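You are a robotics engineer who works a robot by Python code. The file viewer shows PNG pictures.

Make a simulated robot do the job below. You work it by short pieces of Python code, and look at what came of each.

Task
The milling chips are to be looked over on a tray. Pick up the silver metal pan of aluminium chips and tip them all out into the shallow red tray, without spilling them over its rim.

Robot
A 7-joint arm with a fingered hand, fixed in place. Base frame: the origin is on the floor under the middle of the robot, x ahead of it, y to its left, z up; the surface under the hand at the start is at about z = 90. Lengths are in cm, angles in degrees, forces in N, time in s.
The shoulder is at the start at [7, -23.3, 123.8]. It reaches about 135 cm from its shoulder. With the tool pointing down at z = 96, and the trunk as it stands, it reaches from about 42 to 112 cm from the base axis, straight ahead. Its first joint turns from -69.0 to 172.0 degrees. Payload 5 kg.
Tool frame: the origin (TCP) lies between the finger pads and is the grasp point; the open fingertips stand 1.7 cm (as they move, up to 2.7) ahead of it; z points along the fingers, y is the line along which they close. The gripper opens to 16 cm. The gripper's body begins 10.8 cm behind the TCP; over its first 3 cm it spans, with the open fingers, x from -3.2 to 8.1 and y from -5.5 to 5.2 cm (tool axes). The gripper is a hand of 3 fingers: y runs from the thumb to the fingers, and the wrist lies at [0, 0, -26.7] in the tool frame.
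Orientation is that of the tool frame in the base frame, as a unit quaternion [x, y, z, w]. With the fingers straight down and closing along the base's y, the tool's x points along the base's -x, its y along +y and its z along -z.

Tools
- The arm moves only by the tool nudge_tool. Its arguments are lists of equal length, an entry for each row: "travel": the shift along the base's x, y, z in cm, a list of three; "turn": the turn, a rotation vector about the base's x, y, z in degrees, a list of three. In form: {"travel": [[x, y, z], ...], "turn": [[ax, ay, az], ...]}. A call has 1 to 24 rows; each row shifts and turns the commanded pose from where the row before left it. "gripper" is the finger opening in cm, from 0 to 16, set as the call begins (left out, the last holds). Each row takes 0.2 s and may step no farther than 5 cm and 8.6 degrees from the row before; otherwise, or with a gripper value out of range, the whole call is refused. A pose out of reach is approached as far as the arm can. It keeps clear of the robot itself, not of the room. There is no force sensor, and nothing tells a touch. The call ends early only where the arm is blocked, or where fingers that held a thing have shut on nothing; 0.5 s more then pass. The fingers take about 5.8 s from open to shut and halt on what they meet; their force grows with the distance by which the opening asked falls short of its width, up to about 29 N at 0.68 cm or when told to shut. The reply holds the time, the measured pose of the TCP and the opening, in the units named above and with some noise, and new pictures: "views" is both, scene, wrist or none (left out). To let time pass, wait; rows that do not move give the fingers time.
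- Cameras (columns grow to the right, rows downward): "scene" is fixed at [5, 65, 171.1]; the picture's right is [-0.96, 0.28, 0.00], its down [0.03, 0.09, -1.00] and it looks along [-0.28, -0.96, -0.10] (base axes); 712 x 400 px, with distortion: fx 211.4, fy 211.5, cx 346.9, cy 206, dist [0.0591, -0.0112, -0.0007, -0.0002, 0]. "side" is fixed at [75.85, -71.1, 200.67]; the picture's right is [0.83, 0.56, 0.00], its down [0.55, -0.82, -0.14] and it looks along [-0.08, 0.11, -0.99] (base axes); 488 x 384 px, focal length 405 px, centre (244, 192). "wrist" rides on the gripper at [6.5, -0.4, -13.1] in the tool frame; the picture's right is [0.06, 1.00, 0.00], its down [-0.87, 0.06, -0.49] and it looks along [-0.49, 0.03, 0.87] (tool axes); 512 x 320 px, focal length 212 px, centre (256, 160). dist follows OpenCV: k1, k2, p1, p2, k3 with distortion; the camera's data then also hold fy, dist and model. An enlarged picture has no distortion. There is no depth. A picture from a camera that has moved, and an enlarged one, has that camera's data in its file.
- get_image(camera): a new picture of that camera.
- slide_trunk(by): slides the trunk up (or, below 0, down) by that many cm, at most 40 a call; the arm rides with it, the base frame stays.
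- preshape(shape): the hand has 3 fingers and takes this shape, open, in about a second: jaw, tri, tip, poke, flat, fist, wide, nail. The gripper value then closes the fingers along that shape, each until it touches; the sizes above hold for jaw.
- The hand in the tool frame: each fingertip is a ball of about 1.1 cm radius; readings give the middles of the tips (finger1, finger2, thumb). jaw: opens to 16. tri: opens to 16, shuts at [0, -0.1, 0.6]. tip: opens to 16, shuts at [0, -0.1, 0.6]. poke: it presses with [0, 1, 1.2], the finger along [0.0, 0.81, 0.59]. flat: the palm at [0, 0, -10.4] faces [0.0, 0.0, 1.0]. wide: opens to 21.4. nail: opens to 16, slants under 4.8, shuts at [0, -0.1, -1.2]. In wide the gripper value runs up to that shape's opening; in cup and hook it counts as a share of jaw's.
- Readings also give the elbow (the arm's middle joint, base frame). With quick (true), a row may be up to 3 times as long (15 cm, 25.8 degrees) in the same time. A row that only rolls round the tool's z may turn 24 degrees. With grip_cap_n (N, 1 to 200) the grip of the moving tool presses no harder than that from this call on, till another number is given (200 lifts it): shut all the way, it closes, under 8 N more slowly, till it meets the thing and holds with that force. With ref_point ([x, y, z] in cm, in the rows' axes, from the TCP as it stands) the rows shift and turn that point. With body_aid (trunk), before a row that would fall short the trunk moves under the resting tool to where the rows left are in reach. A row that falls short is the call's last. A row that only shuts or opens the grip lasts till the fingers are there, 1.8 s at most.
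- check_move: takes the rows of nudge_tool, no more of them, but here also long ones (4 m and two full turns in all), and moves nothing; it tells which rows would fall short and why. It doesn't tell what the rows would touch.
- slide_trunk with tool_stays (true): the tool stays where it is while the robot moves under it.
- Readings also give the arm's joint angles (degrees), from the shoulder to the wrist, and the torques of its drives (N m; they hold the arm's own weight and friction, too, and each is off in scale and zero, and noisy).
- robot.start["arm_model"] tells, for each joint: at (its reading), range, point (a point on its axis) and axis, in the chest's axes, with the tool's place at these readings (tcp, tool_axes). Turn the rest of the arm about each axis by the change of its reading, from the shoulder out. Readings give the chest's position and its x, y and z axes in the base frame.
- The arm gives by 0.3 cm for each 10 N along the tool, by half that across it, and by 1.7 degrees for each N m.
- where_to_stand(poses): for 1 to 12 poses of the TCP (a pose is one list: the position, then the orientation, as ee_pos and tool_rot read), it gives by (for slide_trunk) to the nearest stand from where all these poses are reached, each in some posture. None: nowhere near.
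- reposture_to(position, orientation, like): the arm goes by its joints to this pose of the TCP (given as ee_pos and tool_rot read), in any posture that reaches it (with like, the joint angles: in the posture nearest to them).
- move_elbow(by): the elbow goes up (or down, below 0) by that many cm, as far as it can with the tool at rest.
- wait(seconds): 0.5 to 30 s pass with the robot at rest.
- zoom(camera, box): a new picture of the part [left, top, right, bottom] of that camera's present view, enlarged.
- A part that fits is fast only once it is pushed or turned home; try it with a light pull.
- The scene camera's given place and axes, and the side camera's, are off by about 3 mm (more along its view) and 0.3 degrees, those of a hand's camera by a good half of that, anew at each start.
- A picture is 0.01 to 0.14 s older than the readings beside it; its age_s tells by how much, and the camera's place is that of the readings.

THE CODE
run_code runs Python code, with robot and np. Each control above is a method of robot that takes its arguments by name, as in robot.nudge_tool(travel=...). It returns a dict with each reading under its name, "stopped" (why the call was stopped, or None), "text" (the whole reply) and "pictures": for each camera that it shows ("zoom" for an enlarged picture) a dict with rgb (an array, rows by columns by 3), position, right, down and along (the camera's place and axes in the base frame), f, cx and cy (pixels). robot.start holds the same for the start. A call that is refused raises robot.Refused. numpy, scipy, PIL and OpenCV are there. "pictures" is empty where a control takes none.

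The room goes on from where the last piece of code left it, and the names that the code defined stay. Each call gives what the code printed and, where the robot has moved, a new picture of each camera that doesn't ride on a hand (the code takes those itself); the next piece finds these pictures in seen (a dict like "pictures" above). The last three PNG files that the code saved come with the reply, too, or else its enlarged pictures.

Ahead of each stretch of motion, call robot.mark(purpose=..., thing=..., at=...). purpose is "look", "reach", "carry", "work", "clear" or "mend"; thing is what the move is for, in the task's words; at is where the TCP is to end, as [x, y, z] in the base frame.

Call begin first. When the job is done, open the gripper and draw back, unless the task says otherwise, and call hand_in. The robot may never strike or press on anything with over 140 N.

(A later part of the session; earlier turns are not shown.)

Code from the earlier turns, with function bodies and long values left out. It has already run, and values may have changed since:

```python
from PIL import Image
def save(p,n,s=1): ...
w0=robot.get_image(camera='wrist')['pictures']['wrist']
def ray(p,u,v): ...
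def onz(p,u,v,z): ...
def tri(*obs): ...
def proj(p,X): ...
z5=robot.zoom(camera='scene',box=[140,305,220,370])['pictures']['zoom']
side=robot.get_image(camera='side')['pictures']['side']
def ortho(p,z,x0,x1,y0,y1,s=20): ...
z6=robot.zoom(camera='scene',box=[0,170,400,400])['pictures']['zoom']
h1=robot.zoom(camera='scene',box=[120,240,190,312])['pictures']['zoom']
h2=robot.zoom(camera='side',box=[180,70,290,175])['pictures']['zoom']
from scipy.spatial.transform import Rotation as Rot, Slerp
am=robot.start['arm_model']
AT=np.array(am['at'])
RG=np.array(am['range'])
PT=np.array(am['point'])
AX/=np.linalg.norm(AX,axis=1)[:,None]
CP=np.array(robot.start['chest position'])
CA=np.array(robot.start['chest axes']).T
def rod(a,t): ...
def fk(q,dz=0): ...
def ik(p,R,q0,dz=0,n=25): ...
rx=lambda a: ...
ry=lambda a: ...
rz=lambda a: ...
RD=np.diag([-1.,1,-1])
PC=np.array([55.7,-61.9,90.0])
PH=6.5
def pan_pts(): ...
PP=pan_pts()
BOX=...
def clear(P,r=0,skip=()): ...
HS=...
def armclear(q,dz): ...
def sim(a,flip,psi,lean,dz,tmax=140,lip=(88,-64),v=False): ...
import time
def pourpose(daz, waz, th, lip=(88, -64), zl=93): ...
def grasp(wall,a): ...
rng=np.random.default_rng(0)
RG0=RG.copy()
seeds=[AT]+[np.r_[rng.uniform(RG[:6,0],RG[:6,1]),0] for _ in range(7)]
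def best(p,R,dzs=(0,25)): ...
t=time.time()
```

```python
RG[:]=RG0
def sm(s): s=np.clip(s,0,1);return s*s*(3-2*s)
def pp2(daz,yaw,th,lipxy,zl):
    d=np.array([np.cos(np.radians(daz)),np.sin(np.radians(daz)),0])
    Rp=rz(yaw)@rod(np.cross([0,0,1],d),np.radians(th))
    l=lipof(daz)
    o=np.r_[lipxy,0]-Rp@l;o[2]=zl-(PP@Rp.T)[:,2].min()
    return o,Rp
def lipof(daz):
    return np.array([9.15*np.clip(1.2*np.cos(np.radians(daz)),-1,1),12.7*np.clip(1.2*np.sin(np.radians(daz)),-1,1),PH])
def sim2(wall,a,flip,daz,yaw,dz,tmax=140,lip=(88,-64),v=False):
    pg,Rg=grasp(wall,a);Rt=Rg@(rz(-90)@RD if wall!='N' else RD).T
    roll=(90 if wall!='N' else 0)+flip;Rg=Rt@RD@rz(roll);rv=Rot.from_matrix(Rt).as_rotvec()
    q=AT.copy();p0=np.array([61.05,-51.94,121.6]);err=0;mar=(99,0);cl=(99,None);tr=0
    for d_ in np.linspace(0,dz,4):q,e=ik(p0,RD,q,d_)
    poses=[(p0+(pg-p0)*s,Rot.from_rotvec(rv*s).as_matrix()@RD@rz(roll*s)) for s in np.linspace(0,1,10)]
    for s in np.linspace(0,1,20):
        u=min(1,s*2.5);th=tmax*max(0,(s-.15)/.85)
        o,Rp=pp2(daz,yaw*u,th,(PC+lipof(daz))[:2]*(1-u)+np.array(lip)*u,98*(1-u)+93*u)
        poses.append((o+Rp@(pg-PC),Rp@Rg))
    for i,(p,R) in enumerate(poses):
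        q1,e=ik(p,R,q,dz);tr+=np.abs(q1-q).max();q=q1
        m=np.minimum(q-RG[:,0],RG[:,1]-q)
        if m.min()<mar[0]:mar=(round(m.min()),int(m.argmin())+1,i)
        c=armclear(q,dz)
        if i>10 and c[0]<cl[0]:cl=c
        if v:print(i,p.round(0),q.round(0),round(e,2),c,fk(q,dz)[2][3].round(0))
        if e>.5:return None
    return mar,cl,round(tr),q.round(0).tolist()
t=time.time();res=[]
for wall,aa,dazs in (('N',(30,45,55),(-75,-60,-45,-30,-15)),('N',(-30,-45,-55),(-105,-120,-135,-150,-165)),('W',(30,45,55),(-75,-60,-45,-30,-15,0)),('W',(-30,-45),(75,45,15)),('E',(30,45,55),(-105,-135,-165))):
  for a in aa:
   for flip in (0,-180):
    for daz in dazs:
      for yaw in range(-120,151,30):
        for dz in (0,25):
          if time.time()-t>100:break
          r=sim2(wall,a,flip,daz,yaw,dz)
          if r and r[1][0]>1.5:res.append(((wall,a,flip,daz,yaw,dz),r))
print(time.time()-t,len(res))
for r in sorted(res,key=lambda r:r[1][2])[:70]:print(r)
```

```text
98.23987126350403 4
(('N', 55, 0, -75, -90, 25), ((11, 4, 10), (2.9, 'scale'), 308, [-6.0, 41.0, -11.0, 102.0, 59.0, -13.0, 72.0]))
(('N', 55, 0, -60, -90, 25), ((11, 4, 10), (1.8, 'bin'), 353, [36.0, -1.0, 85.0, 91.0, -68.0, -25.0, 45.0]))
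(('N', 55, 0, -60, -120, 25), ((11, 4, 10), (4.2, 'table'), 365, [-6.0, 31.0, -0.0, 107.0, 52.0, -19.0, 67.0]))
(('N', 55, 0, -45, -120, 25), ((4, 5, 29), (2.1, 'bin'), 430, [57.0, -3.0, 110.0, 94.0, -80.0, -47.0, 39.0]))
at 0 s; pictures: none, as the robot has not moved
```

```python
KS=[np.array([[0,-a[2],a[1]],[a[2],0,-a[0]],[-a[1],a[0],0]]) for a in AX]
def bfk(Q,dz):
    n=len(Q);R=np.tile(CA,(n,1,1));t=np.tile(CP,(n,1));t[:,2]+=dz;pts=[];axs=[]
    for i in range(7):
        pts.append(R@PT[i]+t);axs.append(R@AX[i]);a=np.radians(Q[:,i]-AT[i])[:,None,None]
        R=R@(np.eye(3)+np.sin(a)*KS[i]+(1-np.cos(a))*(KS[i]@KS[i]));t=pts[-1]-R@PT[i]
    return R@np.array(am['tcp'])+t,R@np.array(am['tool_axes']).T,np.stack(pts,1),np.stack(axs,1)
def bik(P,Rs,Q,dz,n=7,gain=.25):
    for it in range(n+1):
        pp,RR,pts,axs=bfk(Q,dz);E=Rs@RR.transpose(0,2,1)
        e=np.c_[(P-pp)/40,.5*(E[:,2,1]-E[:,1,2]),.5*(E[:,0,2]-E[:,2,0]),.5*(E[:,1,0]-E[:,0,1])]
        if it==n:break
        JT=np.concatenate([np.cross(axs,pp[:,None]-pts)/40,axs],2);J=JT.transpose(0,2,1)
        g=np.radians(np.clip(RG[:,0]+20-Q,0,None)-np.clip(Q-RG[:,1]+20,0,None))*(gain if it<n-2 else 0)
        dq=g+(JT@np.linalg.solve(J@JT+1e-4*np.eye(6),(e-(J@g[...,None])[...,0])[...,None]))[...,0]
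        Q=np.clip(Q+np.clip(np.degrees(dq),-12,12),RG[:,0],RG[:,1])
    return Q,np.linalg.norm(e,axis=1)*40,pp,RR,pts
def bclear(pp,RR,pts):
    s=np.linspace(0,1,6)[None,:,None]
    P=np.concatenate([HS[None,:,:3]@RR.transpose(0,2,1)+pp[:,None],pts[:,3:4]*(1-s)+pts[:,5:6]*s,pts[:,3:4]*(1-s)+pts[:,1:2]*s],1);r=np.r_[HS[:,3],[5.5]*6,[6.5]*6]
    out=np.full(len(pp),99.)
    for k,(lo,hi) in BOX.items():
        d=np.maximum(np.array(lo)-P,P-np.array(hi));out=np.minimum(out,(np.linalg.norm(np.clip(d,0,None),axis=2)+np.minimum(d.max(2),0)-r).min(1))
    return out
import functools
@functools.lru_cache(None)
def panpath(daz,yaw,tmax=140,lip=(88,-64)):
    L=[]
    for s in np.linspace(0,1,20):
        u=min(1,s*2.5);th=tmax*max(0,(s-.15)/.85)
        L.append(pp2(daz,yaw*u,th,(PC+lipof(daz))[:2]*(1-u)+np.array(lip)*u,98*(1-u)+93*u))
    return np.array([l[0] for l in L]),np.array([l[1] for l in L])
@functools.lru_cache(None)
def reachpath(wall,a,flip):
    pg,Rg=grasp(wall,a);Rt=Rg@(rz(-90)@RD if wall!='N' else RD).T
    roll=(90 if wall!='N' else 0)+flip;Rg=Rt@RD@rz(roll);rv=Rot.from_matrix(Rt).as_rotvec();p0=np.array([61.05,-51.94,121.6])
    ss=np.linspace(0,1,10)
    return pg,Rg,np.array([p0+(pg-p0)*s for s in ss]),np.array([Rot.from_rotvec(rv*s).as_matrix()@RD@rz(roll*s) for s in ss])
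def batch(opts):
    Ps=[];Rs=[]
    for wall,a,flip,daz,yaw,dz in opts:
        pg,Rg,P1,R1=reachpath(wall,a,flip);o,Rp=panpath(daz,yaw)
        Ps.append(np.vstack([P1,o+Rp@(pg-PC)]));Rs.append(np.concatenate([R1,Rp@Rg]))
    Ps=np.array(Ps);Rs=np.array(Rs);dz=np.array([o[5] for o in opts],float);n=len(opts);idx=np.arange(n)
    Q=np.tile(AT,(n,1))
    for s in (.33,.66):Q=bik(Ps[:,0],Rs[:,0],Q,dz*s)[0]
    mar=np.full(n,99.);cl=np.full(n,99.);tr=np.zeros(n)
    for k in range(30):
        Q1,e,pp,RR,pts=bik(Ps[idx,k],Rs[idx,k],Q[idx],dz[idx]);tr[idx]+=np.abs(Q1-Q[idx]).max(1);Q[idx]=Q1
        if k>2:mar[idx]=np.minimum(mar[idx],np.minimum(Q1-RG[:,0],RG[:,1]-Q1).min(1))
        cl[idx]=np.minimum(cl[idx],bclear(pp,RR,pts));idx=idx[((e<.6)|(k<3))&(cl[idx]>0)]
    return [(opts[i],round(mar[i]),round(float(cl[i]),1),round(tr[i]),Q[i].round(0).astype(int).tolist()) for i in idx]
opts=[(w,a,f,d,y,dz) for w,aa,dazs in (('N',(30,45,55),(-90,-75,-60,-45,-30)),('N',(-15,-25,-35,-45),(-105,-120,-135,-150,-165)),('W',(30,45,55),(-60,-45,-30,-15,0)),('W',(-20,-30,-40),(75,60,45,30)),('E',(30,45,55),(-105,-135,-165)),('E',(-20,-30,-40),(105,120,135,150)))
      for a in aa for f in (0,-180) for d in dazs for y in range(-120,151,30) for dz in (-20,0,20)]
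t=time.time();res=batch(opts);print(len(opts),len(res),time.time()-t)
for r in sorted([r for r in res if r[1]>3 and r[2]>2],key=lambda r:r[3])[:80]:print(r)
```

```text
4980 19 2.6672706604003906
(('N', 55, 0, -90, -60, 20), 7, 2.1, 321, [1, 56, -31, 98, 74, -13, 80])
(('N', 55, 0, -45, -120, 20), 7, 2.1, 406, [38, -4, 83, 101, -62, -35, 55])
at 0 s; pictures: none, as the robot has not moved
```

```python
for o in (('N',-30,0,-135,-45,0),('N',-20,0,-135,-60,25),('N',45,0,-60,-90,20),('W',45,0,-30,90,20)):
    print(o);print(sim2(*o,v=True))
for a in (20,30,40,50): print(a,robot.check_move(travel=[[-6,2,-29]],turn=[[0,a,0]])['text'])
```

```text
('N', -30, 0, -135, -45, 0)
0 [ 61. -52. 122.] [-10. 136.  14. 110. -70.  42.  38.] 0.0 (29.9, 'bin') [ 18. -62. 164.]
1 [ 60. -52. 118.] [-13. 136.  13. 111. -70.  42.  38.] 0.0 (28.2, 'bin') [ 20. -62. 163.]
2 [ 60. -52. 115.] [-16. 136.  13. 111. -69.  42.  39.] 0.0 (25.6, 'rimN') [ 22. -61. 162.]
3 [ 59. -51. 112.] [-20. 136.  13. 111. -69.  41.  39.] 0.0 (22.4, 'rimN') [ 24. -61. 161.]
4 [ 59. -51. 109.] [-24. 137.  14. 111. -69.  41.  39.] 0.0 (19.2, 'rimN') [ 27. -61. 160.]
5 [ 58. -51. 106.] [-27. 137.  14. 111. -69.  41.  40.] 0.0 (16.1, 'rimN') [ 29. -61. 159.]
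6 [ 57. -51. 102.] [-32. 137.  15. 110. -69.  41.  40.] 0.0 (13.1, 'rimN') [ 32. -61. 157.]
7 [ 57. -50.  99.] [-36. 137.  15. 109. -69.  42.  40.] 0.0 (10.3, 'rimN') [ 35. -61. 155.]
8 [ 56. -50.  96.] [-41. 138.  16. 108. -68.  42.  40.] 0.0 (7.9, 'rimW') [ 37. -60. 153.]
9 [ 56. -50.  93.] [-45. 138.  17. 107. -69.  42.  39.] 0.0 (5.7, 'table') [ 40. -60. 151.]
10 [ 56. -50. 101.] [-38. 140.  15. 107. -73.  48.  35.] 0.0 (11.6, 'rimW') [ 37. -58. 156.]
11 [ 63. -50. 100.] [-45. 145.  17.  95. -73.  54.  35.] 0.0 (8.9, 'rimW') [ 42. -55. 154.]
12 [ 71. -50.  99.] [-53. 147.  20.  81. -79.  58.  31.] 0.75 (7.9, 'rimN') [ 47. -53. 150.]
None
('N', -20, 0, -135, -60, 25)
0 [ 61. -52. 122.] [-28. 126.  13. 118. -58.  19.  46.] 0.0 (29.9, 'bin') [ 26. -68. 177.]
1 [ 60. -52. 118.] [-31. 127.  13. 117. -57.  19.  47.] 0.0 (28.2, 'bin') [ 28. -68. 176.]
2 [ 60. -52. 115.] [-36. 127.  14. 116. -56.  18.  47.] 0.0 (25.7, 'rimN') [ 30. -68. 175.]
3 [ 59. -51. 112.] [-40. 128.  14. 115. -55.  18.  47.] 0.0 (22.6, 'rimN') [ 32. -67. 173.]
4 [ 59. -51. 109.] [-44. 129.  15. 114. -54.  18.  47.] 0.0 (19.5, 'rimN') [ 35. -67. 172.]
5 [ 58. -51. 106.] [-49. 129.  16. 113. -53.  18.  48.] 0.0 (16.5, 'rimW') [ 37. -66. 170.]
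6 [ 57. -51. 102.] [-53. 131.  17. 111. -51.  18.  48.] 0.0 (13.7, 'rimN') [ 39. -65. 168.]
7 [ 57. -50.  99.] [-58. 132.  17. 109. -50.  18.  48.] 0.0 (11.1, 'rimN') [ 41. -64. 166.]
8 [ 56. -50.  96.] [-62. 133.  18. 107. -48.  19.  48.] 0.0 (8.9, 'rimN') [ 44. -63. 164.]
9 [ 56. -50.  93.] [-66. 135.  18. 105. -47.  20.  48.] 0.09 (6.5, 'table') [ 46. -62. 162.]
10 [ 56. -50. 101.] [-57. 134.  16. 109. -52.  23.  48.] 0.0 (12.7, 'rimN') [ 42. -63. 167.]
11 [ 64. -50. 100.] [-62. 138.  20.  97. -51.  31.  52.] 0.0 (9.5, 'rimW') [ 46. -60. 165.]
12 [ 72. -51.  99.] [-66. 143.  20.  84. -48.  40.  57.] 1.49 (9.8, 'rimN') [ 50. -56. 164.]
None
('N', 45, 0, -60, -90, 20)
0 [ 61. -52. 122.] [-23. 127.  13. 117. -61.  24.  45.] 0.0 (29.9, 'bin') [ 24. -68. 174.]
1 [ 60. -52. 118.] [-22. 123.  12. 121. -59.  15.  47.] 0.0 (28.2, 'bin') [ 22. -70. 171.]
2 [ 60. -52. 115.] [-21. 119.  10. 125. -56.   7.  47.] 0.0 (26.3, 'rimW') [ 21. -72. 168.]
3 [ 59. -51. 112.] [-20. 114.   7. 128. -54.  -2.  47.] 0.0 (23.6, 'rimN') [ 19. -74. 165.]
4 [ 59. -51. 109.] [-19. 109.   4. 130. -51. -11.  44.] 0.0 (21.0, 'rimN') [ 17. -76. 160.]
5 [ 58. -51. 106.] [-16. 103.  -2. 132. -49. -19.  40.] 0.0 (18.6, 'rimN') [ 14. -78. 155.]
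6 [ 57. -51. 102.] [ -8.  99. -15. 133. -42. -27.  33.] 0.0 (15.3, 'table') [ 12. -79. 151.]
7 [ 57. -50.  99.] [ -5.  99. -27. 134. -27. -33.  24.] 0.0 (11.8, 'table') [ 11. -79. 150.]
8 [ 56. -50.  96.] [ -5.  97. -37. 133. -10. -37.  12.] 0.0 (8.1, 'table') [ 11. -79. 148.]
9 [ 56. -50.  93.] [ -7.  94. -43. 132.   7. -39.  -1.] 0.0 (4.3, 'scale') [ 10. -80. 145.]
10 [ 56. -50. 101.] [ -5. 104. -41. 137.   2. -38.   9.] 0.0 (11.9, 'scale') [ 11. -79. 154.]
11 [ 64. -48. 100.] [  6.  79. -26. 132. -41. -53.  29.] 0.0 (11.0, 'rimW') [ 12. -78. 132.]
12 [ 73. -47.  99.] [ 26.  61. -31. 122. -73. -64.  51.] 0.0 (7.8, 'rimW') [ 22. -72. 119.]
13 [ 82. -47.  99.] [ 50.  55. -55. 109. -84. -64.  75.] 0.92 (7.7, 'rimN') [ 35. -68. 123.]
None
('W', 45, 0, -30, 90, 20)
0 [ 61. -52. 122.] [-23. 127.  13. 117. -61.  24.  45.] 0.0 (29.9, 'bin') [ 24. -68. 174.]
1 [ 60. -53. 118.] [-25. 127.  13. 120. -62.  17.  57.] 0.0 (27.9, 'bin') [ 25. -68. 173.]
2 [ 58. -54. 115.] [-28. 127.  13. 122. -63.  10.  70.] 0.0 (25.4, 'rimW') [ 27. -67. 173.]
3 [ 56. -55. 112.] [-32. 128.  13. 125. -64.   4.  82.] 0.0 (22.3, 'rimW') [ 29. -67. 172.]
4 [ 55. -56. 109.] [-37. 129.  13. 126. -65.  -3.  96.] 0.0 (19.6, 'rimW') [ 31. -67. 170.]
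5 [ 53. -57. 106.] [-42. 130.  13. 128. -66.  -9. 110.] 0.0 (17.2, 'rimW') [ 35. -66. 169.]
6 [ 52. -59. 103.] [-48. 132.  13. 128. -68. -15. 125.] 0.0 (14.8, 'table') [ 38. -64. 167.]
7 [ 50. -60. 100.] [-55. 135.  13. 128. -69. -21. 141.] 0.0 (11.5, 'table') [ 42. -62. 164.]
8 [ 49. -61.  97.] [-62. 138.  13. 127. -71. -25. 157.] 0.0 (8.3, 'table') [ 46. -60. 160.]
9 [ 47. -62.  94.] [-66. 143.  12. 126. -71. -28. 172.] 3.4 (6.7, 'scale') [ 50. -56. 159.]
None
20 every row is in reach
fingertips at the last pose, as now bent (base frame): [[53.3, -40.8, 92.7], [56.1, -40.8, 91.6], [54.8, -59.0, 92.3]]
30 every row is in reach
fingertips at the last pose, as now bent (base frame): [[53.3, -40.8, 93.0], [55.9, -40.8, 91.5], [54.7, -59.0, 92.4]]
40 every row is in reach
fingertips at the last pose, as now bent (base frame): [[53.4, -40.8, 93.2], [55.7, -40.8, 91.3], [54.6, -59.0, 92.4]]
50 would fall short: row 1 (row 1: joint 2, 5 at its end (1 is at the shoulder); short by 1.1 cm and 3.0 degrees; another posture of the arm reaches the last pose; with body_aid the robot looks for a place from which the rows are in reach)
fingertips at the last pose, as now bent (base frame): [[53.5, -40.8, 93.5], [55.4, -40.8, 91.2], [54.6, -59.0, 92.5]]
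at 0 s; pictures: scene, side
```

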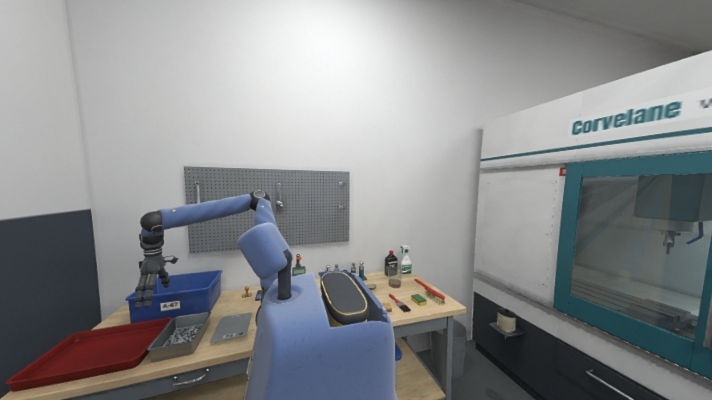

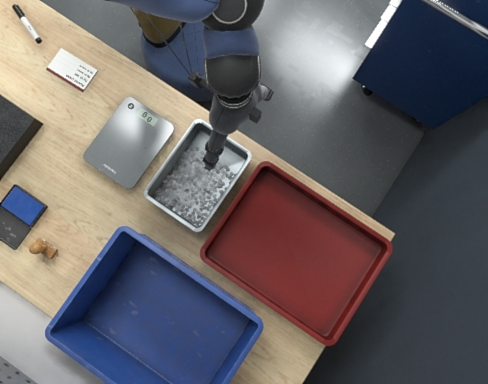

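```python
@functools.lru_cache(None)
def panpath(daz,yp,tmax=140,lip=(88,-64)):
    L=[];yaw,pw=yp
    for s in np.linspace(0,1,20):
        u=min(1,s*2.5);th=tmax*s
        L.append(pp2(daz,yaw*min(1,s/pw),th,(PC+lipof(daz))[:2]*(1-u)+np.array(lip)*u,98*(1-u)+93*u))
    return np.array([l[0] for l in L]),np.array([l[1] for l in L])
def gxmax(w,a,daz):
    pg,Rg=grasp(w,a);th=np.radians(np.linspace(0,140,15))[:,None]
    g=np.sin(th)*np.array([np.cos(np.radians(daz)),np.sin(np.radians(daz)),0])-np.cos(th)*np.array([0,0,1])
    return round(float(np.abs(g@Rg[:,0]).max()*(12 if w=='N' else 8.3)),1)
opts=[(w,a,f,d,(y,pw),dz) for w,aa,dazs in (('N',(0,15,25,35,45),(-90,-75,-60,-45,-30)),('N',(0,-15,-25,-35),(-105,-120,-135,-150)),('W',(15,30,45,55),(-60,-45,-30,-15,0)),('W',(-20,-30,-40),(75,60,45,30)))
      for a in aa for f in (0,-180) for d in dazs for y in range(-160,161,20) for pw in (.6,1) for dz in (-10,10,25)]
t=time.time();res=batch(opts);print(len(opts),len(res),time.time()-t)
sel=[r for r in res if r[1]>3 and r[2]>1.5];print(len(sel))
for r in sorted(sel,key=lambda r:r[3])[:110]:print(r,gxmax(r[0][0],r[0][1],r[0][3]))
```

```text
14892 78 9.181321620941162
17
(('N', -25, 0, -135, (-40, 1), -10), 4, 2.2, 183, [-46, 84, 23, 115, 48, 12, 23]) 9.2
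(('N', -25, 0, -135, (-40, 0.6), -10), 4, 2.2, 194, [-46, 84, 23, 115, 48, 12, 23]) 9.2
(('N', -25, 0, -120, (-60, 1), -10), 4, 2.0, 196, [-45, 84, 22, 114, 53, 14, 36]) 7.4
(('N', -25, 0, -120, (-60, 0.6), -10), 4, 2.0, 212, [-46, 84, 22, 113, 53, 14, 36]) 7.4
(('N', -25, 0, -135, (-60, 1), -10), 4, 2.2, 221, [-61, 104, 22, 121, 76, -19, 3]) 9.2
(('N', -25, 0, -120, (-80, 1), -10), 4, 2.0, 229, [-60, 103, 21, 121, 79, -15, 14]) 7.4
(('N', -25, 0, -135, (-60, 0.6), -10), 4, 2.2, 246, [-61, 104, 22, 121, 76, -19, 3]) 9.2
(('N', -25, 0, -120, (-80, 0.6), -10), 4, 2.0, 263, [-60, 103, 22, 121, 79, -15, 14]) 7.4
(('N', 45, 0, -75, (-80, 0.6), 25), 10, 3.4, 316, [-9, 30, 13, 96, 25, 12, 76]) 8.5
(('N', 25, 0, -45, (-140, 0.6), -10), 5, 2.2, 341, [-51, 94, 18, 114, 79, -33, 109]) 9.2
(('N', 45, 0, -60, (-100, 0.6), 25), 10, 3.0, 341, [-13, 48, 0, 96, 37, 1, 100]) 9.2
(('N', 45, 0, -90, (-120, 1), 25), 7, 1.7, 350, [19, -4, 6, 77, 77, 37, 32]) 8.5
(('N', 45, 0, -75, (-100, 0.6), 25), 5, 4.3, 368, [1, 47, -30, 97, 79, -12, 71]) 8.5
(('N', 45, 0, -45, (-140, 1), 25), 6, 4.3, 369, [-11, 39, -1, 104, 45, -14, 89]) 10.4
(('N', 45, 0, -75, (-140, 1), 25), 6, 1.6, 389, [16, 1, 0, 86, 78, 23, 34]) 8.5
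(('N', 45, 0, -45, (-160, 1), 25), 5, 4.3, 406, [1, 33, -16, 104, 76, -19, 66]) 10.4
(('N', 25, -180, -45, (-140, 0.6), -10), 5, 2.2, 445, [-50, 94, 17, 114, 79, -33, -71]) 9.2
at 0 s; pictures: none, as the robot has not moved
```

```python
def rows(poses,p,R):
    T=[];W=[]
    for p1,R1 in poses:
        T.append((p1-p).round(3).tolist());W.append(np.degrees(Rot.from_matrix(R1@R.T).as_rotvec()).round(3).tolist());p,R=p1,R1
    return T,W
P0=np.array(robot.start['ee_pos']);R0=Rot.from_quat(robot.start['tool_rot']).as_matrix()
def plan(a,daz,yaw,pw=1,tmax=140,lip=(88,-64)):
    pg,Rg=grasp('N',a);o,Rp=panpath(daz,(yaw,pw),tmax,lip)
    return [(pg,Rg)]+list(zip(o+Rp@(pg-PC),Rp@Rg)),o,Rp
def show(poses,dz=0,q=None):
    q=AT.copy() if q is None else q
    for i,(p,R) in enumerate(poses):
        q,e=ik(p,R,q,dz);pts=fk(q,dz)[2];print(i,p.round(0),q.round(0),round(e,1),armclear(q,dz),'el',pts[3].round(0),'wr',pts[5].round(0))
poses,o,Rp=plan(-25,-125,-50);show(poses,-5)
print([clear(PP@R.T+p) for p,R in zip(o,Rp)])
for a in (-15,-25,-32):
  for daz in (-120,-135):
    for yaw in (-30,-45,-60):
        poses,o,Rp=plan(a,daz,yaw,.7,145);T,W=rows(poses,P0,R0)
        p,R=poses[-1]
        print(a,daz,yaw,clear(HS[:,:3]@R.T+p,HS[:,3]),robot.check_move(travel=T,turn=W)['text'].split('\n')[0][:230])
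```

```text
0 [ 56. -50.  93.] [-37. 138.  14. 110. -67.  42.  41.] 0.0 (6.1, 'table') el [ 35. -60. 150.] wr [ 67. -50. 117.]
1 [ 56. -50. 101.] [-30. 141.  13. 110. -72.  48.  36.] 0.0 (12.2, 'rimN') el [ 32. -58. 155.] wr [ 67. -50. 125.]
2 [ 62. -49. 103.] [-32. 140.  16. 102. -70.  53.  35.] 0.0 (12.8, 'rimW') el [ 33. -59. 154.] wr [ 71. -52. 128.]
3 [ 68. -48. 106.] [-34. 139.  19.  95. -68.  56.  35.] 0.0 (14.3, 'rimW') el [ 34. -59. 153.] wr [ 75. -54. 131.]
4 [ 74. -47. 108.] [-37. 138.  24.  88. -65.  59.  36.] 0.0 (16.4, 'rimN') el [ 35. -60. 151.] wr [ 79. -56. 133.]
5 [ 79. -47. 110.] [-40. 136.  28.  82. -62.  60.  38.] 0.0 (17.8, 'rimN') el [ 36. -61. 149.] wr [ 81. -58. 134.]
6 [ 85. -47. 111.] [-43. 134.  34.  76. -58.  60.  40.] 0.0 (19.0, 'rimN') el [ 37. -62. 146.] wr [ 84. -60. 135.]
7 [ 89. -47. 113.] [-47. 132.  39.  72. -53.  59.  44.] 0.0 (19.8, 'rimN') el [ 38. -63. 144.] wr [ 86. -62. 135.]
8 [ 94. -47. 114.] [-51. 130.  45.  69. -47.  57.  47.] 0.0 (20.3, 'rimN') el [ 38. -65. 141.] wr [ 87. -64. 134.]
9 [ 96. -48. 115.] [-53. 126.  50.  70. -41.  53.  51.] 0.0 (20.8, 'rimN') el [ 37. -67. 138.] wr [ 87. -66. 133.]
10 [ 94. -50. 116.] [-53. 119.  53.  76. -36.  48.  53.] 0.0 (21.3, 'bin') el [ 32. -71. 135.] wr [ 83. -68. 132.]
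11 [ 93. -51. 117.] [-53. 112.  55.  82. -30.  43.  55.] 0.0 (19.2, 'bin') el [ 28. -74. 132.] wr [ 78. -70. 130.]
12 [ 91. -53. 117.] [-52. 106.  55.  87. -23.  39.  56.] 0.0 (16.4, 'bin') el [ 23. -76. 128.] wr [ 74. -71. 128.]
13 [ 88. -54. 118.] [-51. 101.  55.  92. -17.  34.  56.] 0.0 (14.0, 'bin') el [ 19. -78. 125.] wr [ 70. -72. 125.]
14 [ 86. -55. 119.] [-51.  95.  53.  97. -10.  30.  55.] 0.0 (10.7, 'bin') el [ 15. -79. 122.] wr [ 66. -73. 123.]
15 [ 84. -56. 119.] [-50.  90.  51. 101.  -2.  27.  53.] 0.0 (7.1, 'bin') el [ 11. -80. 119.] wr [ 63. -73. 119.]
16 [ 81. -57. 118.] [-50.  86.  48. 105.   6.  24.  50.] 0.0 (3.6, 'bin') el [  8. -80. 116.] wr [ 60. -72. 116.]
17 [ 78. -57. 117.] [-50.  83.  43. 108.  16.  22.  46.] 0.0 (2.1, 'bin') el [  6. -79. 114.] wr [ 57. -72. 112.]
18 [ 76. -57. 116.] [-49.  82.  37. 110.  27.  20.  42.] 0.0 (3.9, 'bin') el [  4. -79. 112.] wr [ 55. -71. 107.]
19 [ 74. -57. 114.] [-47.  82.  27. 111.  41.  20.  38.] 0.0 (1.2, 'scale') el [  5. -79. 112.] wr [ 53. -69. 103.]
20 [ 72. -57. 112.] [-44.  90.   9. 109.  64.  17.  36.] 0.0 (-4.0, 'scale') el [ 10. -80. 117.] wr [ 52. -68.  98.]
[(4.7, 'rimN'), (4.0, 'rimW'), (3.5, 'rimW'), (2.2, 'rimW'), (1.8, 'rimW'), (4.7, 'table'), (4.1, 'table'), (3.4, 'table'), (3.0, 'table'), (3.0, 'table'), (3.0, 'table'), (3.0, 'table'), (3.0, 'table'), (3.0, 'table'), (3.0, 'table'), (3.0, 'table'), (3.0, 'table'), (3.0, 'table'), (3.0, 'table'), (3.0, 'table')]
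-15 -120 -30 (-4.8, 'bin') would fall short: row 20, 21 (row 20: joint 1, 5 at its end (1 is at the shoulder); short by 3.6 cm and 8.0 degrees; another posture of the arm reaches the last pose; with body_aid the robot looks for a place from which the rows a
-15 -120 -45 (-3.8, 'table') would fall short: row 20, 21 (row 20: joint 1, 5 at its end (1 is at the shoulder); short by 1.1 cm and 3.0 degrees; another posture of the arm reaches the last pose; with body_aid the robot looks for a place from which the rows a
-15 -120 -60 (-3.8, 'table') would fall short: row 20, 21 (row 20: joint 1, 5 at its end (1 is at the shoulder); short by 1.5 cm and 4.0 degrees; another posture of the arm reaches the last pose; with body_aid the robot looks for a place from which the rows a
-15 -135 -30 (-4.1, 'table') would fall short: row 20, 21 (row 20: joint 1, 5 at its end (1 is at the shoulder); short by 0.7 cm and 2.0 degrees; another posture of the arm reaches the last pose; with body_aid the robot looks for a place from which the rows a
-15 -135 -45 (-4.1, 'table') would fall short: row 20, 21 (row 20: joint 1, 5 at its end (1 is at the shoulder); short by 1.9 cm and 5.0 degrees; another posture of the arm reaches the last pose; with body_aid the robot looks for a place from which the rows a
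-15 -135 -60 (-4.1, 'table') would fall short: row 19, 20, 21 (row 19: joint 1, 5 at its end (1 is at the shoulder); short by 2.0 cm and 5.0 degrees; another posture of the arm reaches the last pose; with body_aid the robot looks for a place from which the ro
-25 -120 -30 (-8.5, 'bin') would fall short: row 20, 21 (row 20: joint 1, 5 at its end (1 is at the shoulder); short by 3.4 cm and 8.0 degrees; another posture of the arm reaches the last pose; with body_aid the robot looks for a place from which the rows a
-25 -120 -45 (-1.2, 'table') would fall short: row 21 (row 21: joint 1, 5 at its end (1 is at the shoulder); short by 2.8 cm and 6.0 degrees; another posture of the arm reaches the last pose; with body_aid the robot looks for a place from which the rows are i
-25 -120 -60 (-1.2, 'table') would fall short: row 21 (row 21: joint 1, 5 at its end (1 is at the shoulder); short by 1.9 cm and 4.0 degrees; another posture of the arm reaches the last pose; with body_aid the robot looks for a place from which the rows are i
-25 -135 -30 (-1.0, 'table') every row is in reach
-25 -135 -45 (-1.0, 'table') would fall short: row 21 (row 21: joint 1, 5 at its end (1 is at the shoulder); short by 1.6 cm and 4.0 degrees; another posture of the arm reaches the last pose; with body_aid the robot looks for a place from which the rows are i
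-25 -135 -60 (-1.0, 'table') would fall short: row 20, 21 (row 20: joint 1, 5 at its end (1 is at the shoulder); short by 1.0 cm and 3.0 degrees; another posture of the arm reaches the last pose; with body_aid the robot looks for a place from which the rows a
-32 -120 -30 (-10.8, 'bin') would fall short: row 20, 21 (row 20: joint 1, 5 at its end (1 is at the shoulder); short by 3.6 cm and 8.0 degrees; another posture of the arm reaches the last pose; with body_aid the robot looks for a place from which the rows a
-32 -120 -45 (-2.5, 'bin') would fall short: row 21 (row 21: joint 1, 5 at its end (1 is at the shoulder); short by 1.7 cm and 4.0 degrees; another posture of the arm reaches the last pose; with body_aid the robot looks for a place from which the rows are i
-32 -120 -60 (0.9, 'table') every row is in reach
-32 -135 -30 (1.4, 'table') every row is in reach
-32 -135 -45 (1.4, 'table') every row is in reach
-32 -135 -60 (0.9, 'rimN') would fall short: row 21 (row 21: joint 1, 5 at its end (1 is at the shoulder); short by 1.4 cm and 3.0 degrees; another posture of the arm reaches the last pose; with body_aid the robot looks for a place from which the rows are i
at 0 s; pictures: scene, side
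```

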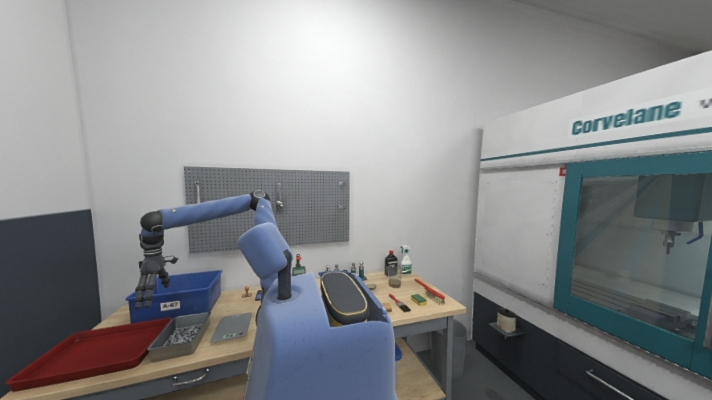

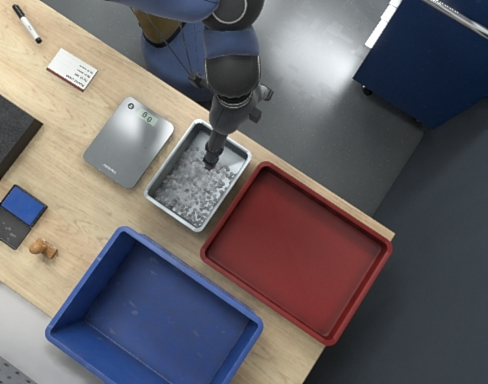

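```python
def tool(X):return ((np.array(X)-P0)@R0).round(2)
for n,a,b,xt in (('f dist',(822,268),(675,635),2.9),('f mid',(880,336),(688,517),2.95),('t dist',(222,277),(852,450),1.5),('t mid',(190,350),(830,380),1.7)):
    X,e=tri((w0,a[0]/2,a[1]/2),(h1,b[0]/2,b[1]/2));o,d=ray(w0,a[0]/2,a[1]/2);o=(o-P0)@R0;d=d@R0
    print(n,tool(X),e,(o+d*(xt-o[0])/d[0]).round(2))
s1=robot.zoom(camera='side',box=[0,60,150,280])['pictures']['zoom'];save(s1,'s1.png',2)
s2=robot.zoom(camera='scene',box=[230,230,380,330])['pictures']['zoom'];save(s2,'s2.png',2)
# pan wall foot in the scene picture
for uv in ((420,682),(820,608)): print('foot',onz(z5,uv[0]/2,uv[1]/2,90).round(2))
def ony(p,u,v,y):
    o,d=ray(p,u,v);return (o+d*(y-o[1])/d[1]).round(2)
print('rim in',ony(z5,300,481/2,-50.15),'rim out low',ony(z5,300,506/2,-49.3),'foot',ony(z5,300,650/2,-50.05))
ww=robot.zoom(camera='wrist',box=[190,0,310,120])['pictures']['zoom'];save(ww,'ww.png',2)
```

```text
f dist [ 2.09  9.07 -1.74] [0.19, 0.19] [ 2.9   7.59 -3.44]
f mid [ 2.13  7.66 -5.78] [0.21, 0.21] [ 2.95  6.39 -6.83]
t dist [ 0.71 -8.32 -1.79] [0.28, 0.28] [ 1.5  -7.61 -2.86]
t mid [ 0.74 -6.82 -5.61] [0.28, 0.28] [ 1.7  -6.03 -6.5 ]
foot [ 63.11 -49.93  90.  ]
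foot [ 49.95 -49.94  90.  ]
rim in [ 56.95 -50.15  96.72] rim out low [ 56.63 -49.3   96.25] foot [ 57.36 -50.05  89.87]
at 0 s; pictures: s1.png, s2.png, ww.png
```

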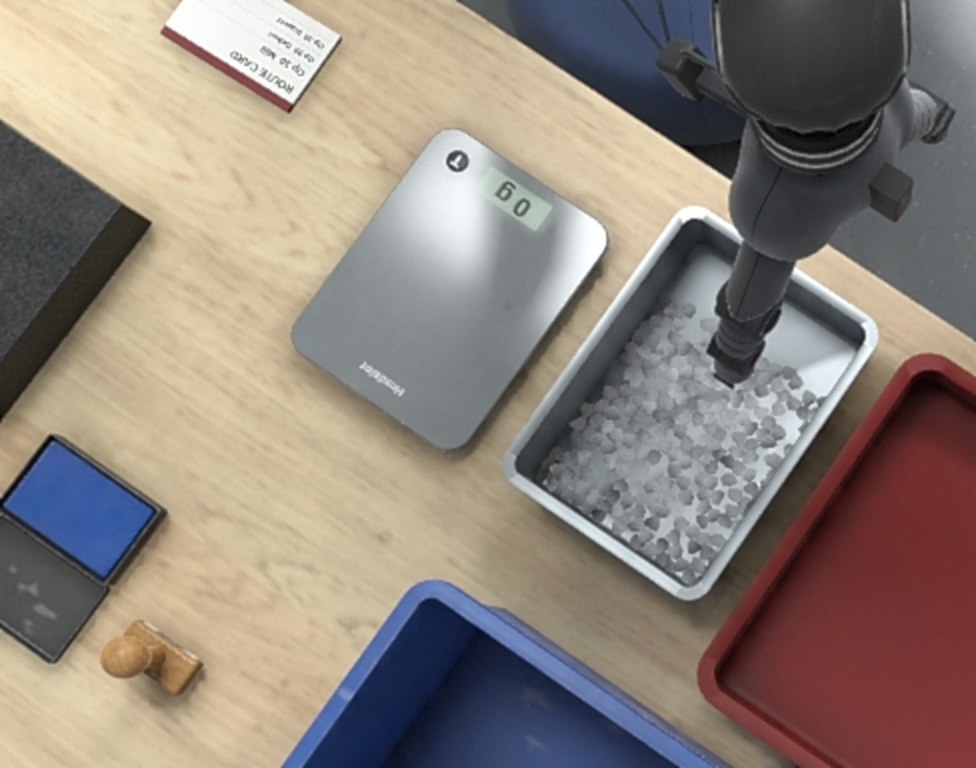

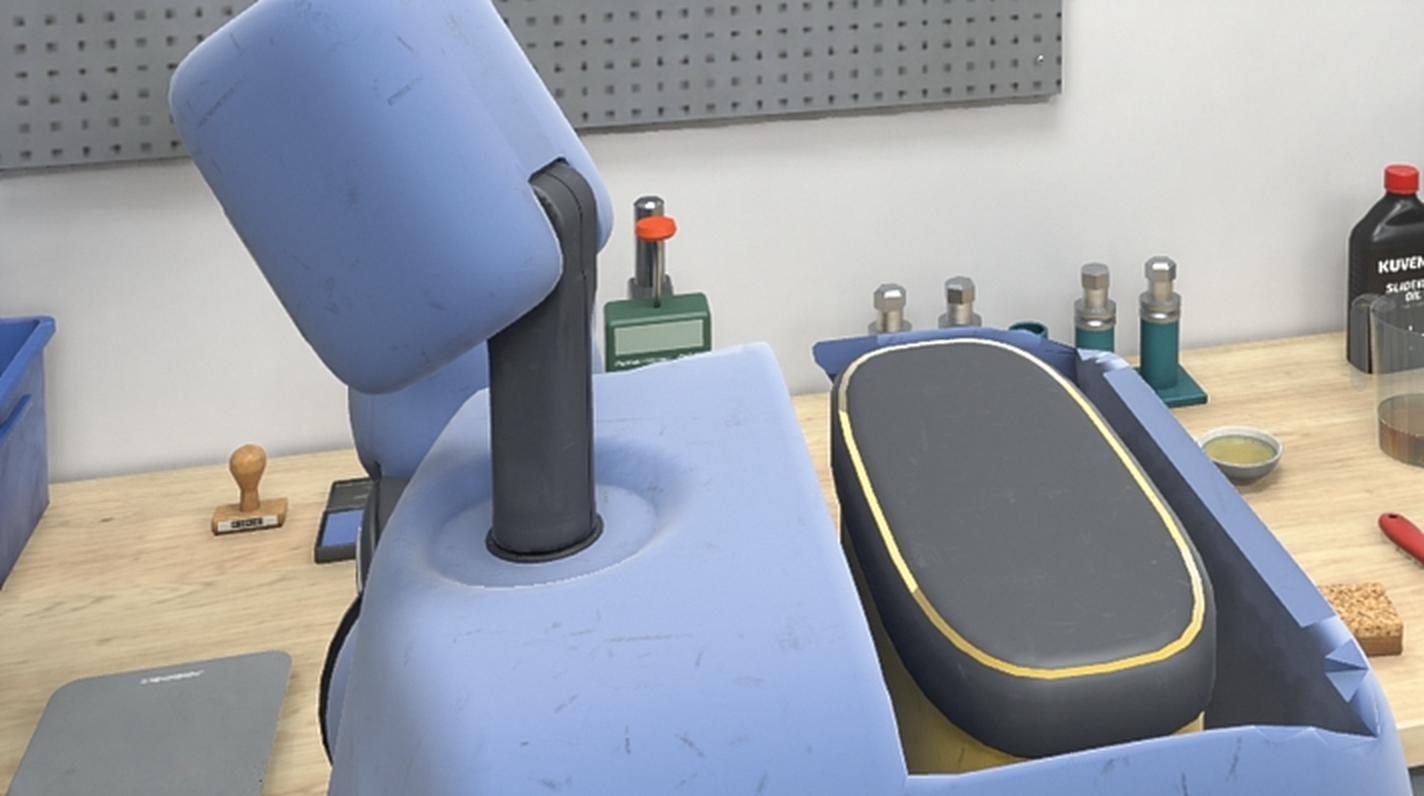

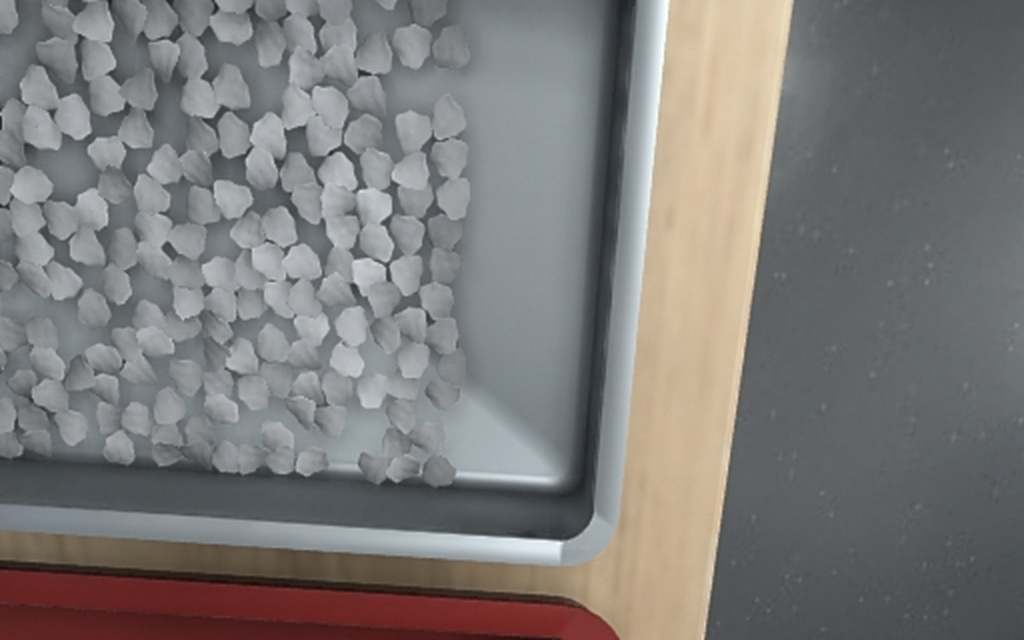

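```python
print('gauge',[ony(s2,650/2,198/2,y) for y in (-80,-90,-100)])
BOX['gauge']=([-6,-102,90],[6,-78,118]);BOX['plate']=([-15,-102,90],[12,-72,97]);BOX['wall']=([119,-130,0],[130,50,250])
Pc=P0.copy();Rc=R0.copy();last=None
def info(r):
    print(r['stopped'],{k:r[k] for k in ('t','ee_pos','tool_rot','width','fingertips','joint angles','joint torques','elbow','chest position') if k in r})
def go(poses,**kw):
    global Pc,Rc,last
    T,W=rows(poses,Pc,Rc)
    r=robot.nudge_tool(travel=T,turn=W,**kw);last=r
    Pc,Rc=poses[-1]
    if r['stopped']:
        print(r['text']);Pc=np.array(r['ee_pos']);Rc=Rot.from_quat(r['tool_rot']).as_matrix()
    info(r);return r
def line(p,R,n,ease=True,p0=None,R0_=None):
    p0=Pc if p0 is None else p0;Ra=Rc if R0_ is None else R0_
    rv=Rot.from_matrix(R@Ra.T).as_rotvec();ss=np.arange(1,n+1)/n
    if ease:ss=sm(ss)
    return [(p0+(np.array(p)-p0)*s,Rot.from_rotvec(rv*s).as_matrix()@Ra) for s in ss]
Rg=ry(30)@RD
ok=True
for daz,yaw in ((-135,-42),(-130,-45)):
    poses,o,Rp=plan(-30,daz,yaw,.7,142,(89,-64));T,W=rows(poses,P0,R0);print(robot.check_move(travel=T,turn=W)['text'].split('\n')[0][:200])
pre=np.array([59.2,-49.75,100.3])
robot.mark(purpose='reach',thing='silver metal pan of aluminium chips',at=[55.4,-50.0,93.4])
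r=go(line(pre,Rg,20),gripper=3.2,views='wrist')
w1=r['pictures']['wrist'];save(w1,'w1.png',2)
Image.fromarray(ortho(w1,96.6,42,72,-62,-42,35)).save('o1.png')
```

```text
gauge [array([ -2.3 , -80.  , 123.92]), array([ -2.8 , -90.  , 120.67]), array([  -3.31, -100.  ,  117.41])]
every row is in reach
every row is in reach
None {'t': 5.1, 'ee_pos': [59.06, -49.75, 100.64], 'tool_rot': [0.002, 0.966, -0.001, -0.26], 'width': 3.27, 'fingertips': [[1.53, 2.7, 0.56], [-1.46, 2.71, 0.63], [0.01, -2.79, 0.48]], 'joint angles': [-39.9, 144.1, 14.8, 103.5, -71.2, 50.1, 35.2], 'joint torques': [35.19, 20.57, 10.18, -6.12, -1.33, 0.41, -0.25], 'elbow': [39.71, -55.71, 156.91], 'chest position': [0.4, -0.63, 123.8]}
at 5 s; pictures: scene, side, w1.png, o1.png
```

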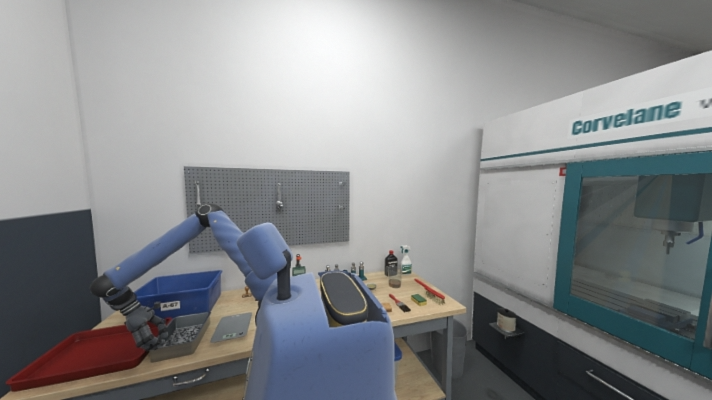

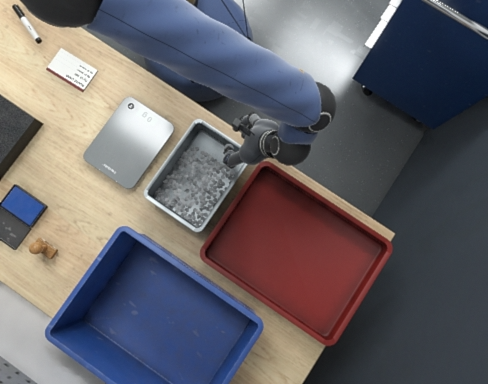

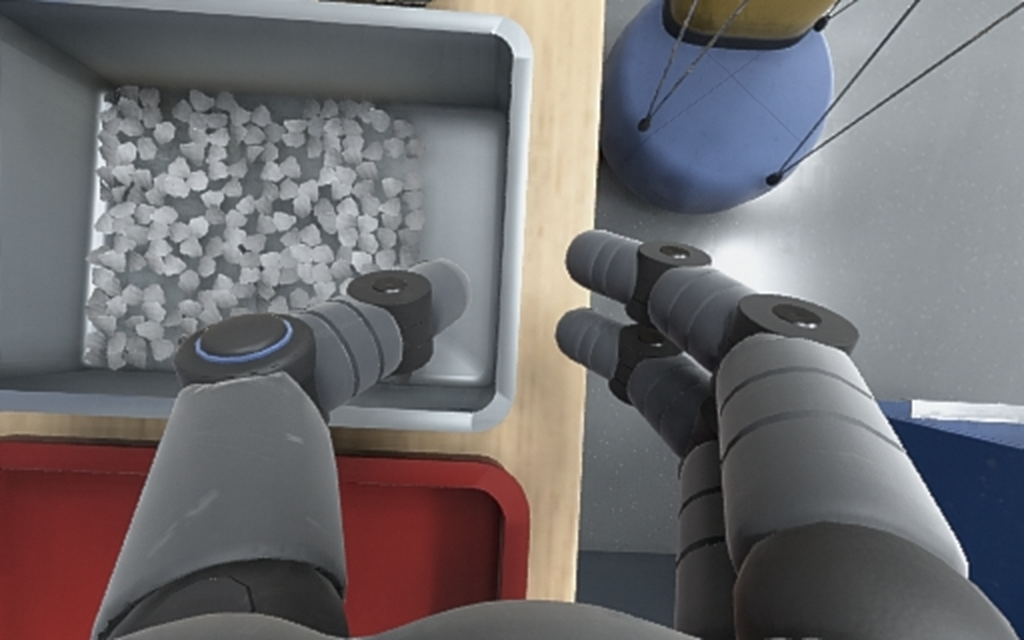

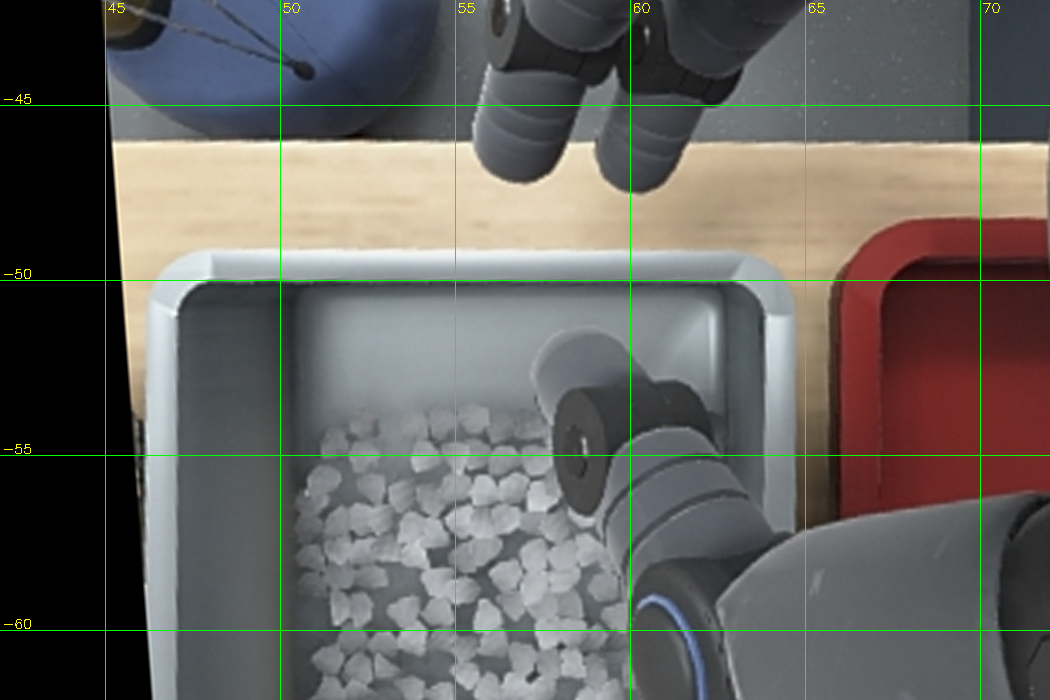

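```python
BOX['gauge']=([-8,-102,90],[4,-78,123])
Pc=np.array([59.1,-49.75,100.58])
pg=np.array([55.65,-49.9,93.2])
r=go(line(pg,Rg,7))
r=go([(Pc,Rc)]*2,gripper=0,views='wrist')
w2=r['pictures']['wrist'];save(w2,'w2.png',2);rgrasp=r
h=robot.zoom(camera='scene',box=[120,295,220,370])['pictures']['zoom'];save(h,'h1.png',2)
```

```text
None {'t': 7.0, 'ee_pos': [55.63, -49.72, 93.2], 'tool_rot': [0.002, 0.966, -0.001, -0.26], 'width': 3.27, 'fingertips': [[1.53, 2.7, 0.56], [-1.46, 2.71, 0.63], [0.01, -2.79, 0.48]], 'joint angles': [-43.6, 139.6, 15.4, 108.3, -66.8, 42.9, 41.1], 'joint torques': [34.69, 21.93, 10.75, -3.67, -1.35, 0.54, -0.41], 'elbow': [39.47, -58.95, 152.78], 'chest position': [0.4, -0.66, 123.8]}
None {'t': 9.3, 'ee_pos': [55.62, -49.72, 93.16], 'tool_rot': [0.002, 0.966, -0.001, -0.26], 'width': 0.19, 'fingertips': [[1.52, 0.74, 0.45], [-1.48, 0.74, 0.48], [0.1, -1.18, 0.39]], 'joint angles': [-43.6, 139.6, 15.4, 108.3, -66.8, 42.9, 41.2], 'joint torques': [35.18, 21.3, 11.94, -3.86, -1.11, 0.76, -0.17], 'elbow': [39.64, -59.19, 152.85], 'chest position': [0.42, -0.68, 123.8]}
at 9 s; pictures: scene, side, w2.png, h1.png
```

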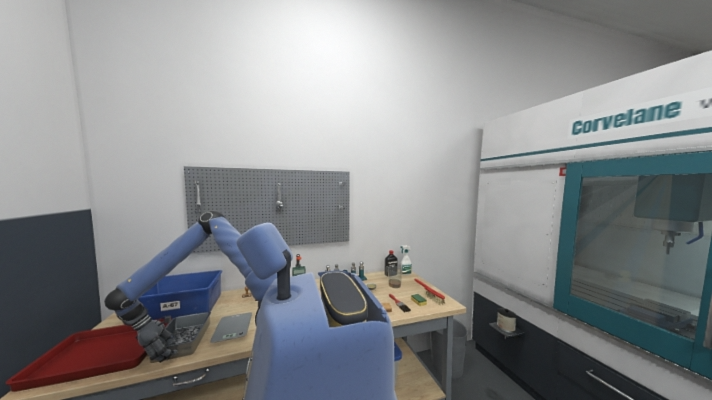

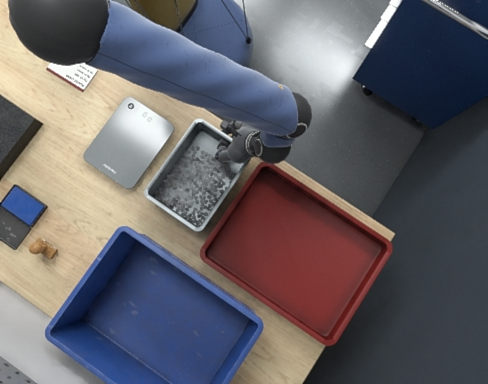

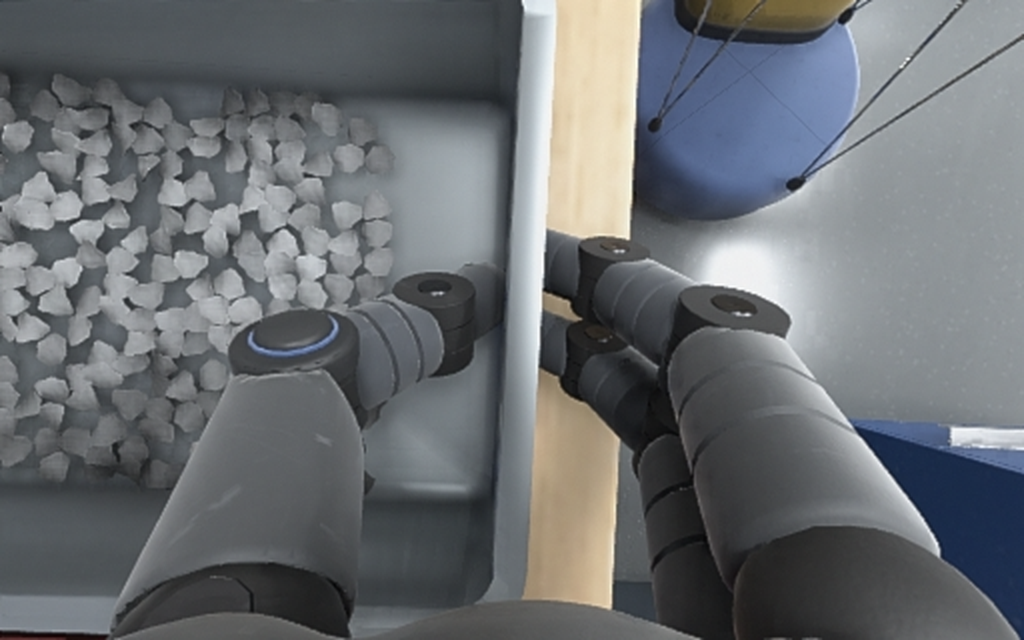

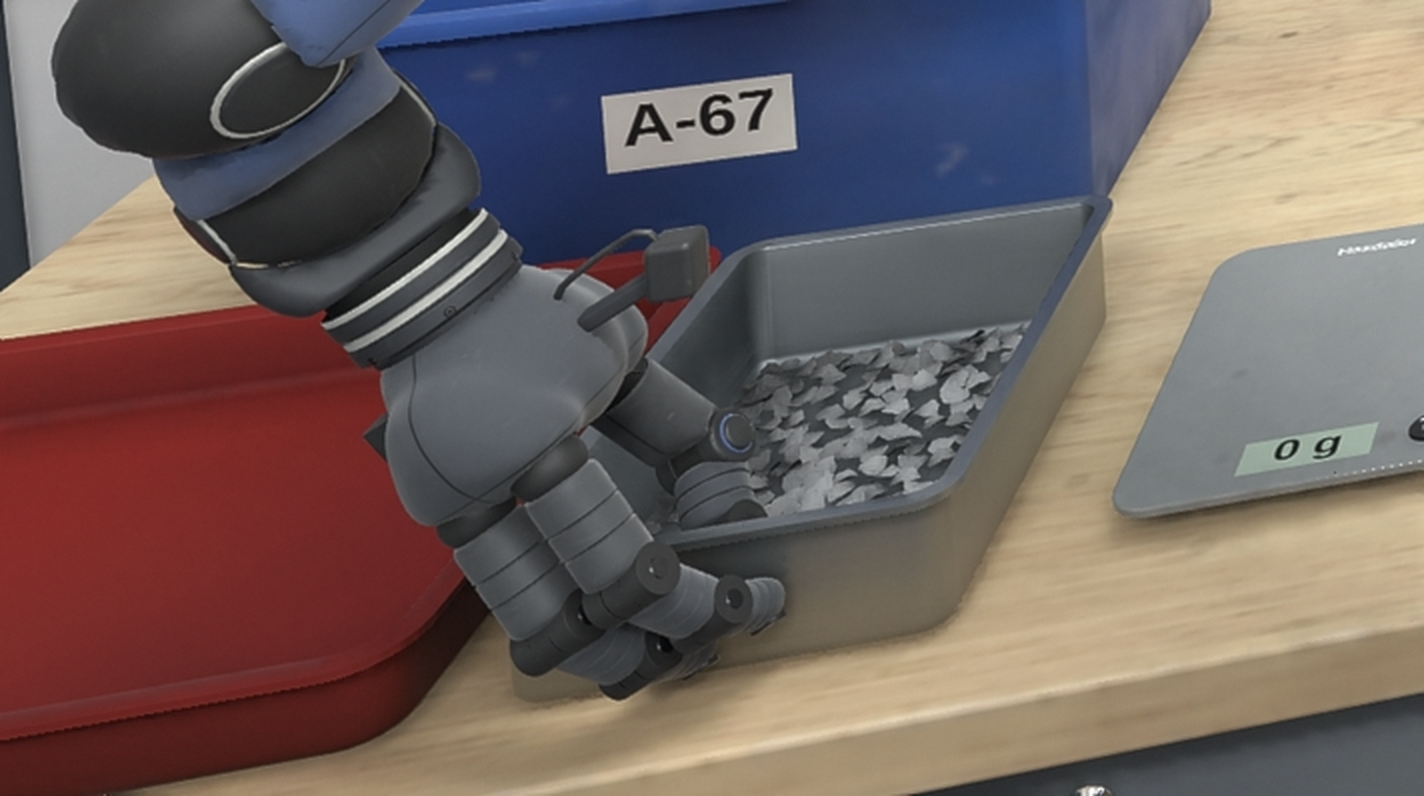

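```python
robot.mark(purpose='carry',thing='silver metal pan of aluminium chips',at=[95,-48,114])
r=go(line(pg+[0,0,4.5],Rg,7),views='wrist')
w3=r['pictures']['wrist'];save(w3,'w2.png',2)
h=robot.zoom(camera='scene',box=[120,295,220,370])['pictures']['zoom'];save(h,'h1.png',2)
s=robot.zoom(camera='side',box=[130,105,270,245])['pictures']['zoom'];save(s,'s1.png',2)
```

```text
None {'t': 11.2, 'ee_pos': [55.59, -49.67, 97.6], 'tool_rot': [0.0, 0.966, 0.002, -0.257], 'width': 0.16, 'fingertips': [[1.5, 0.6, 0.51], [-1.48, 0.74, 0.48], [-0.01, -1.38, 0.35]], 'joint angles': [-39.3, 140.4, 14.6, 108.7, -69.2, 45.9, 39.0], 'joint torques': [34.25, 22.91, 11.85, -5.15, -1.45, 0.51, -0.16], 'elbow': [37.59, -58.36, 155.4], 'chest position': [0.4, -0.67, 123.8]}
at 11 s; pictures: scene, side, w2.png, h1.png, s1.png
```

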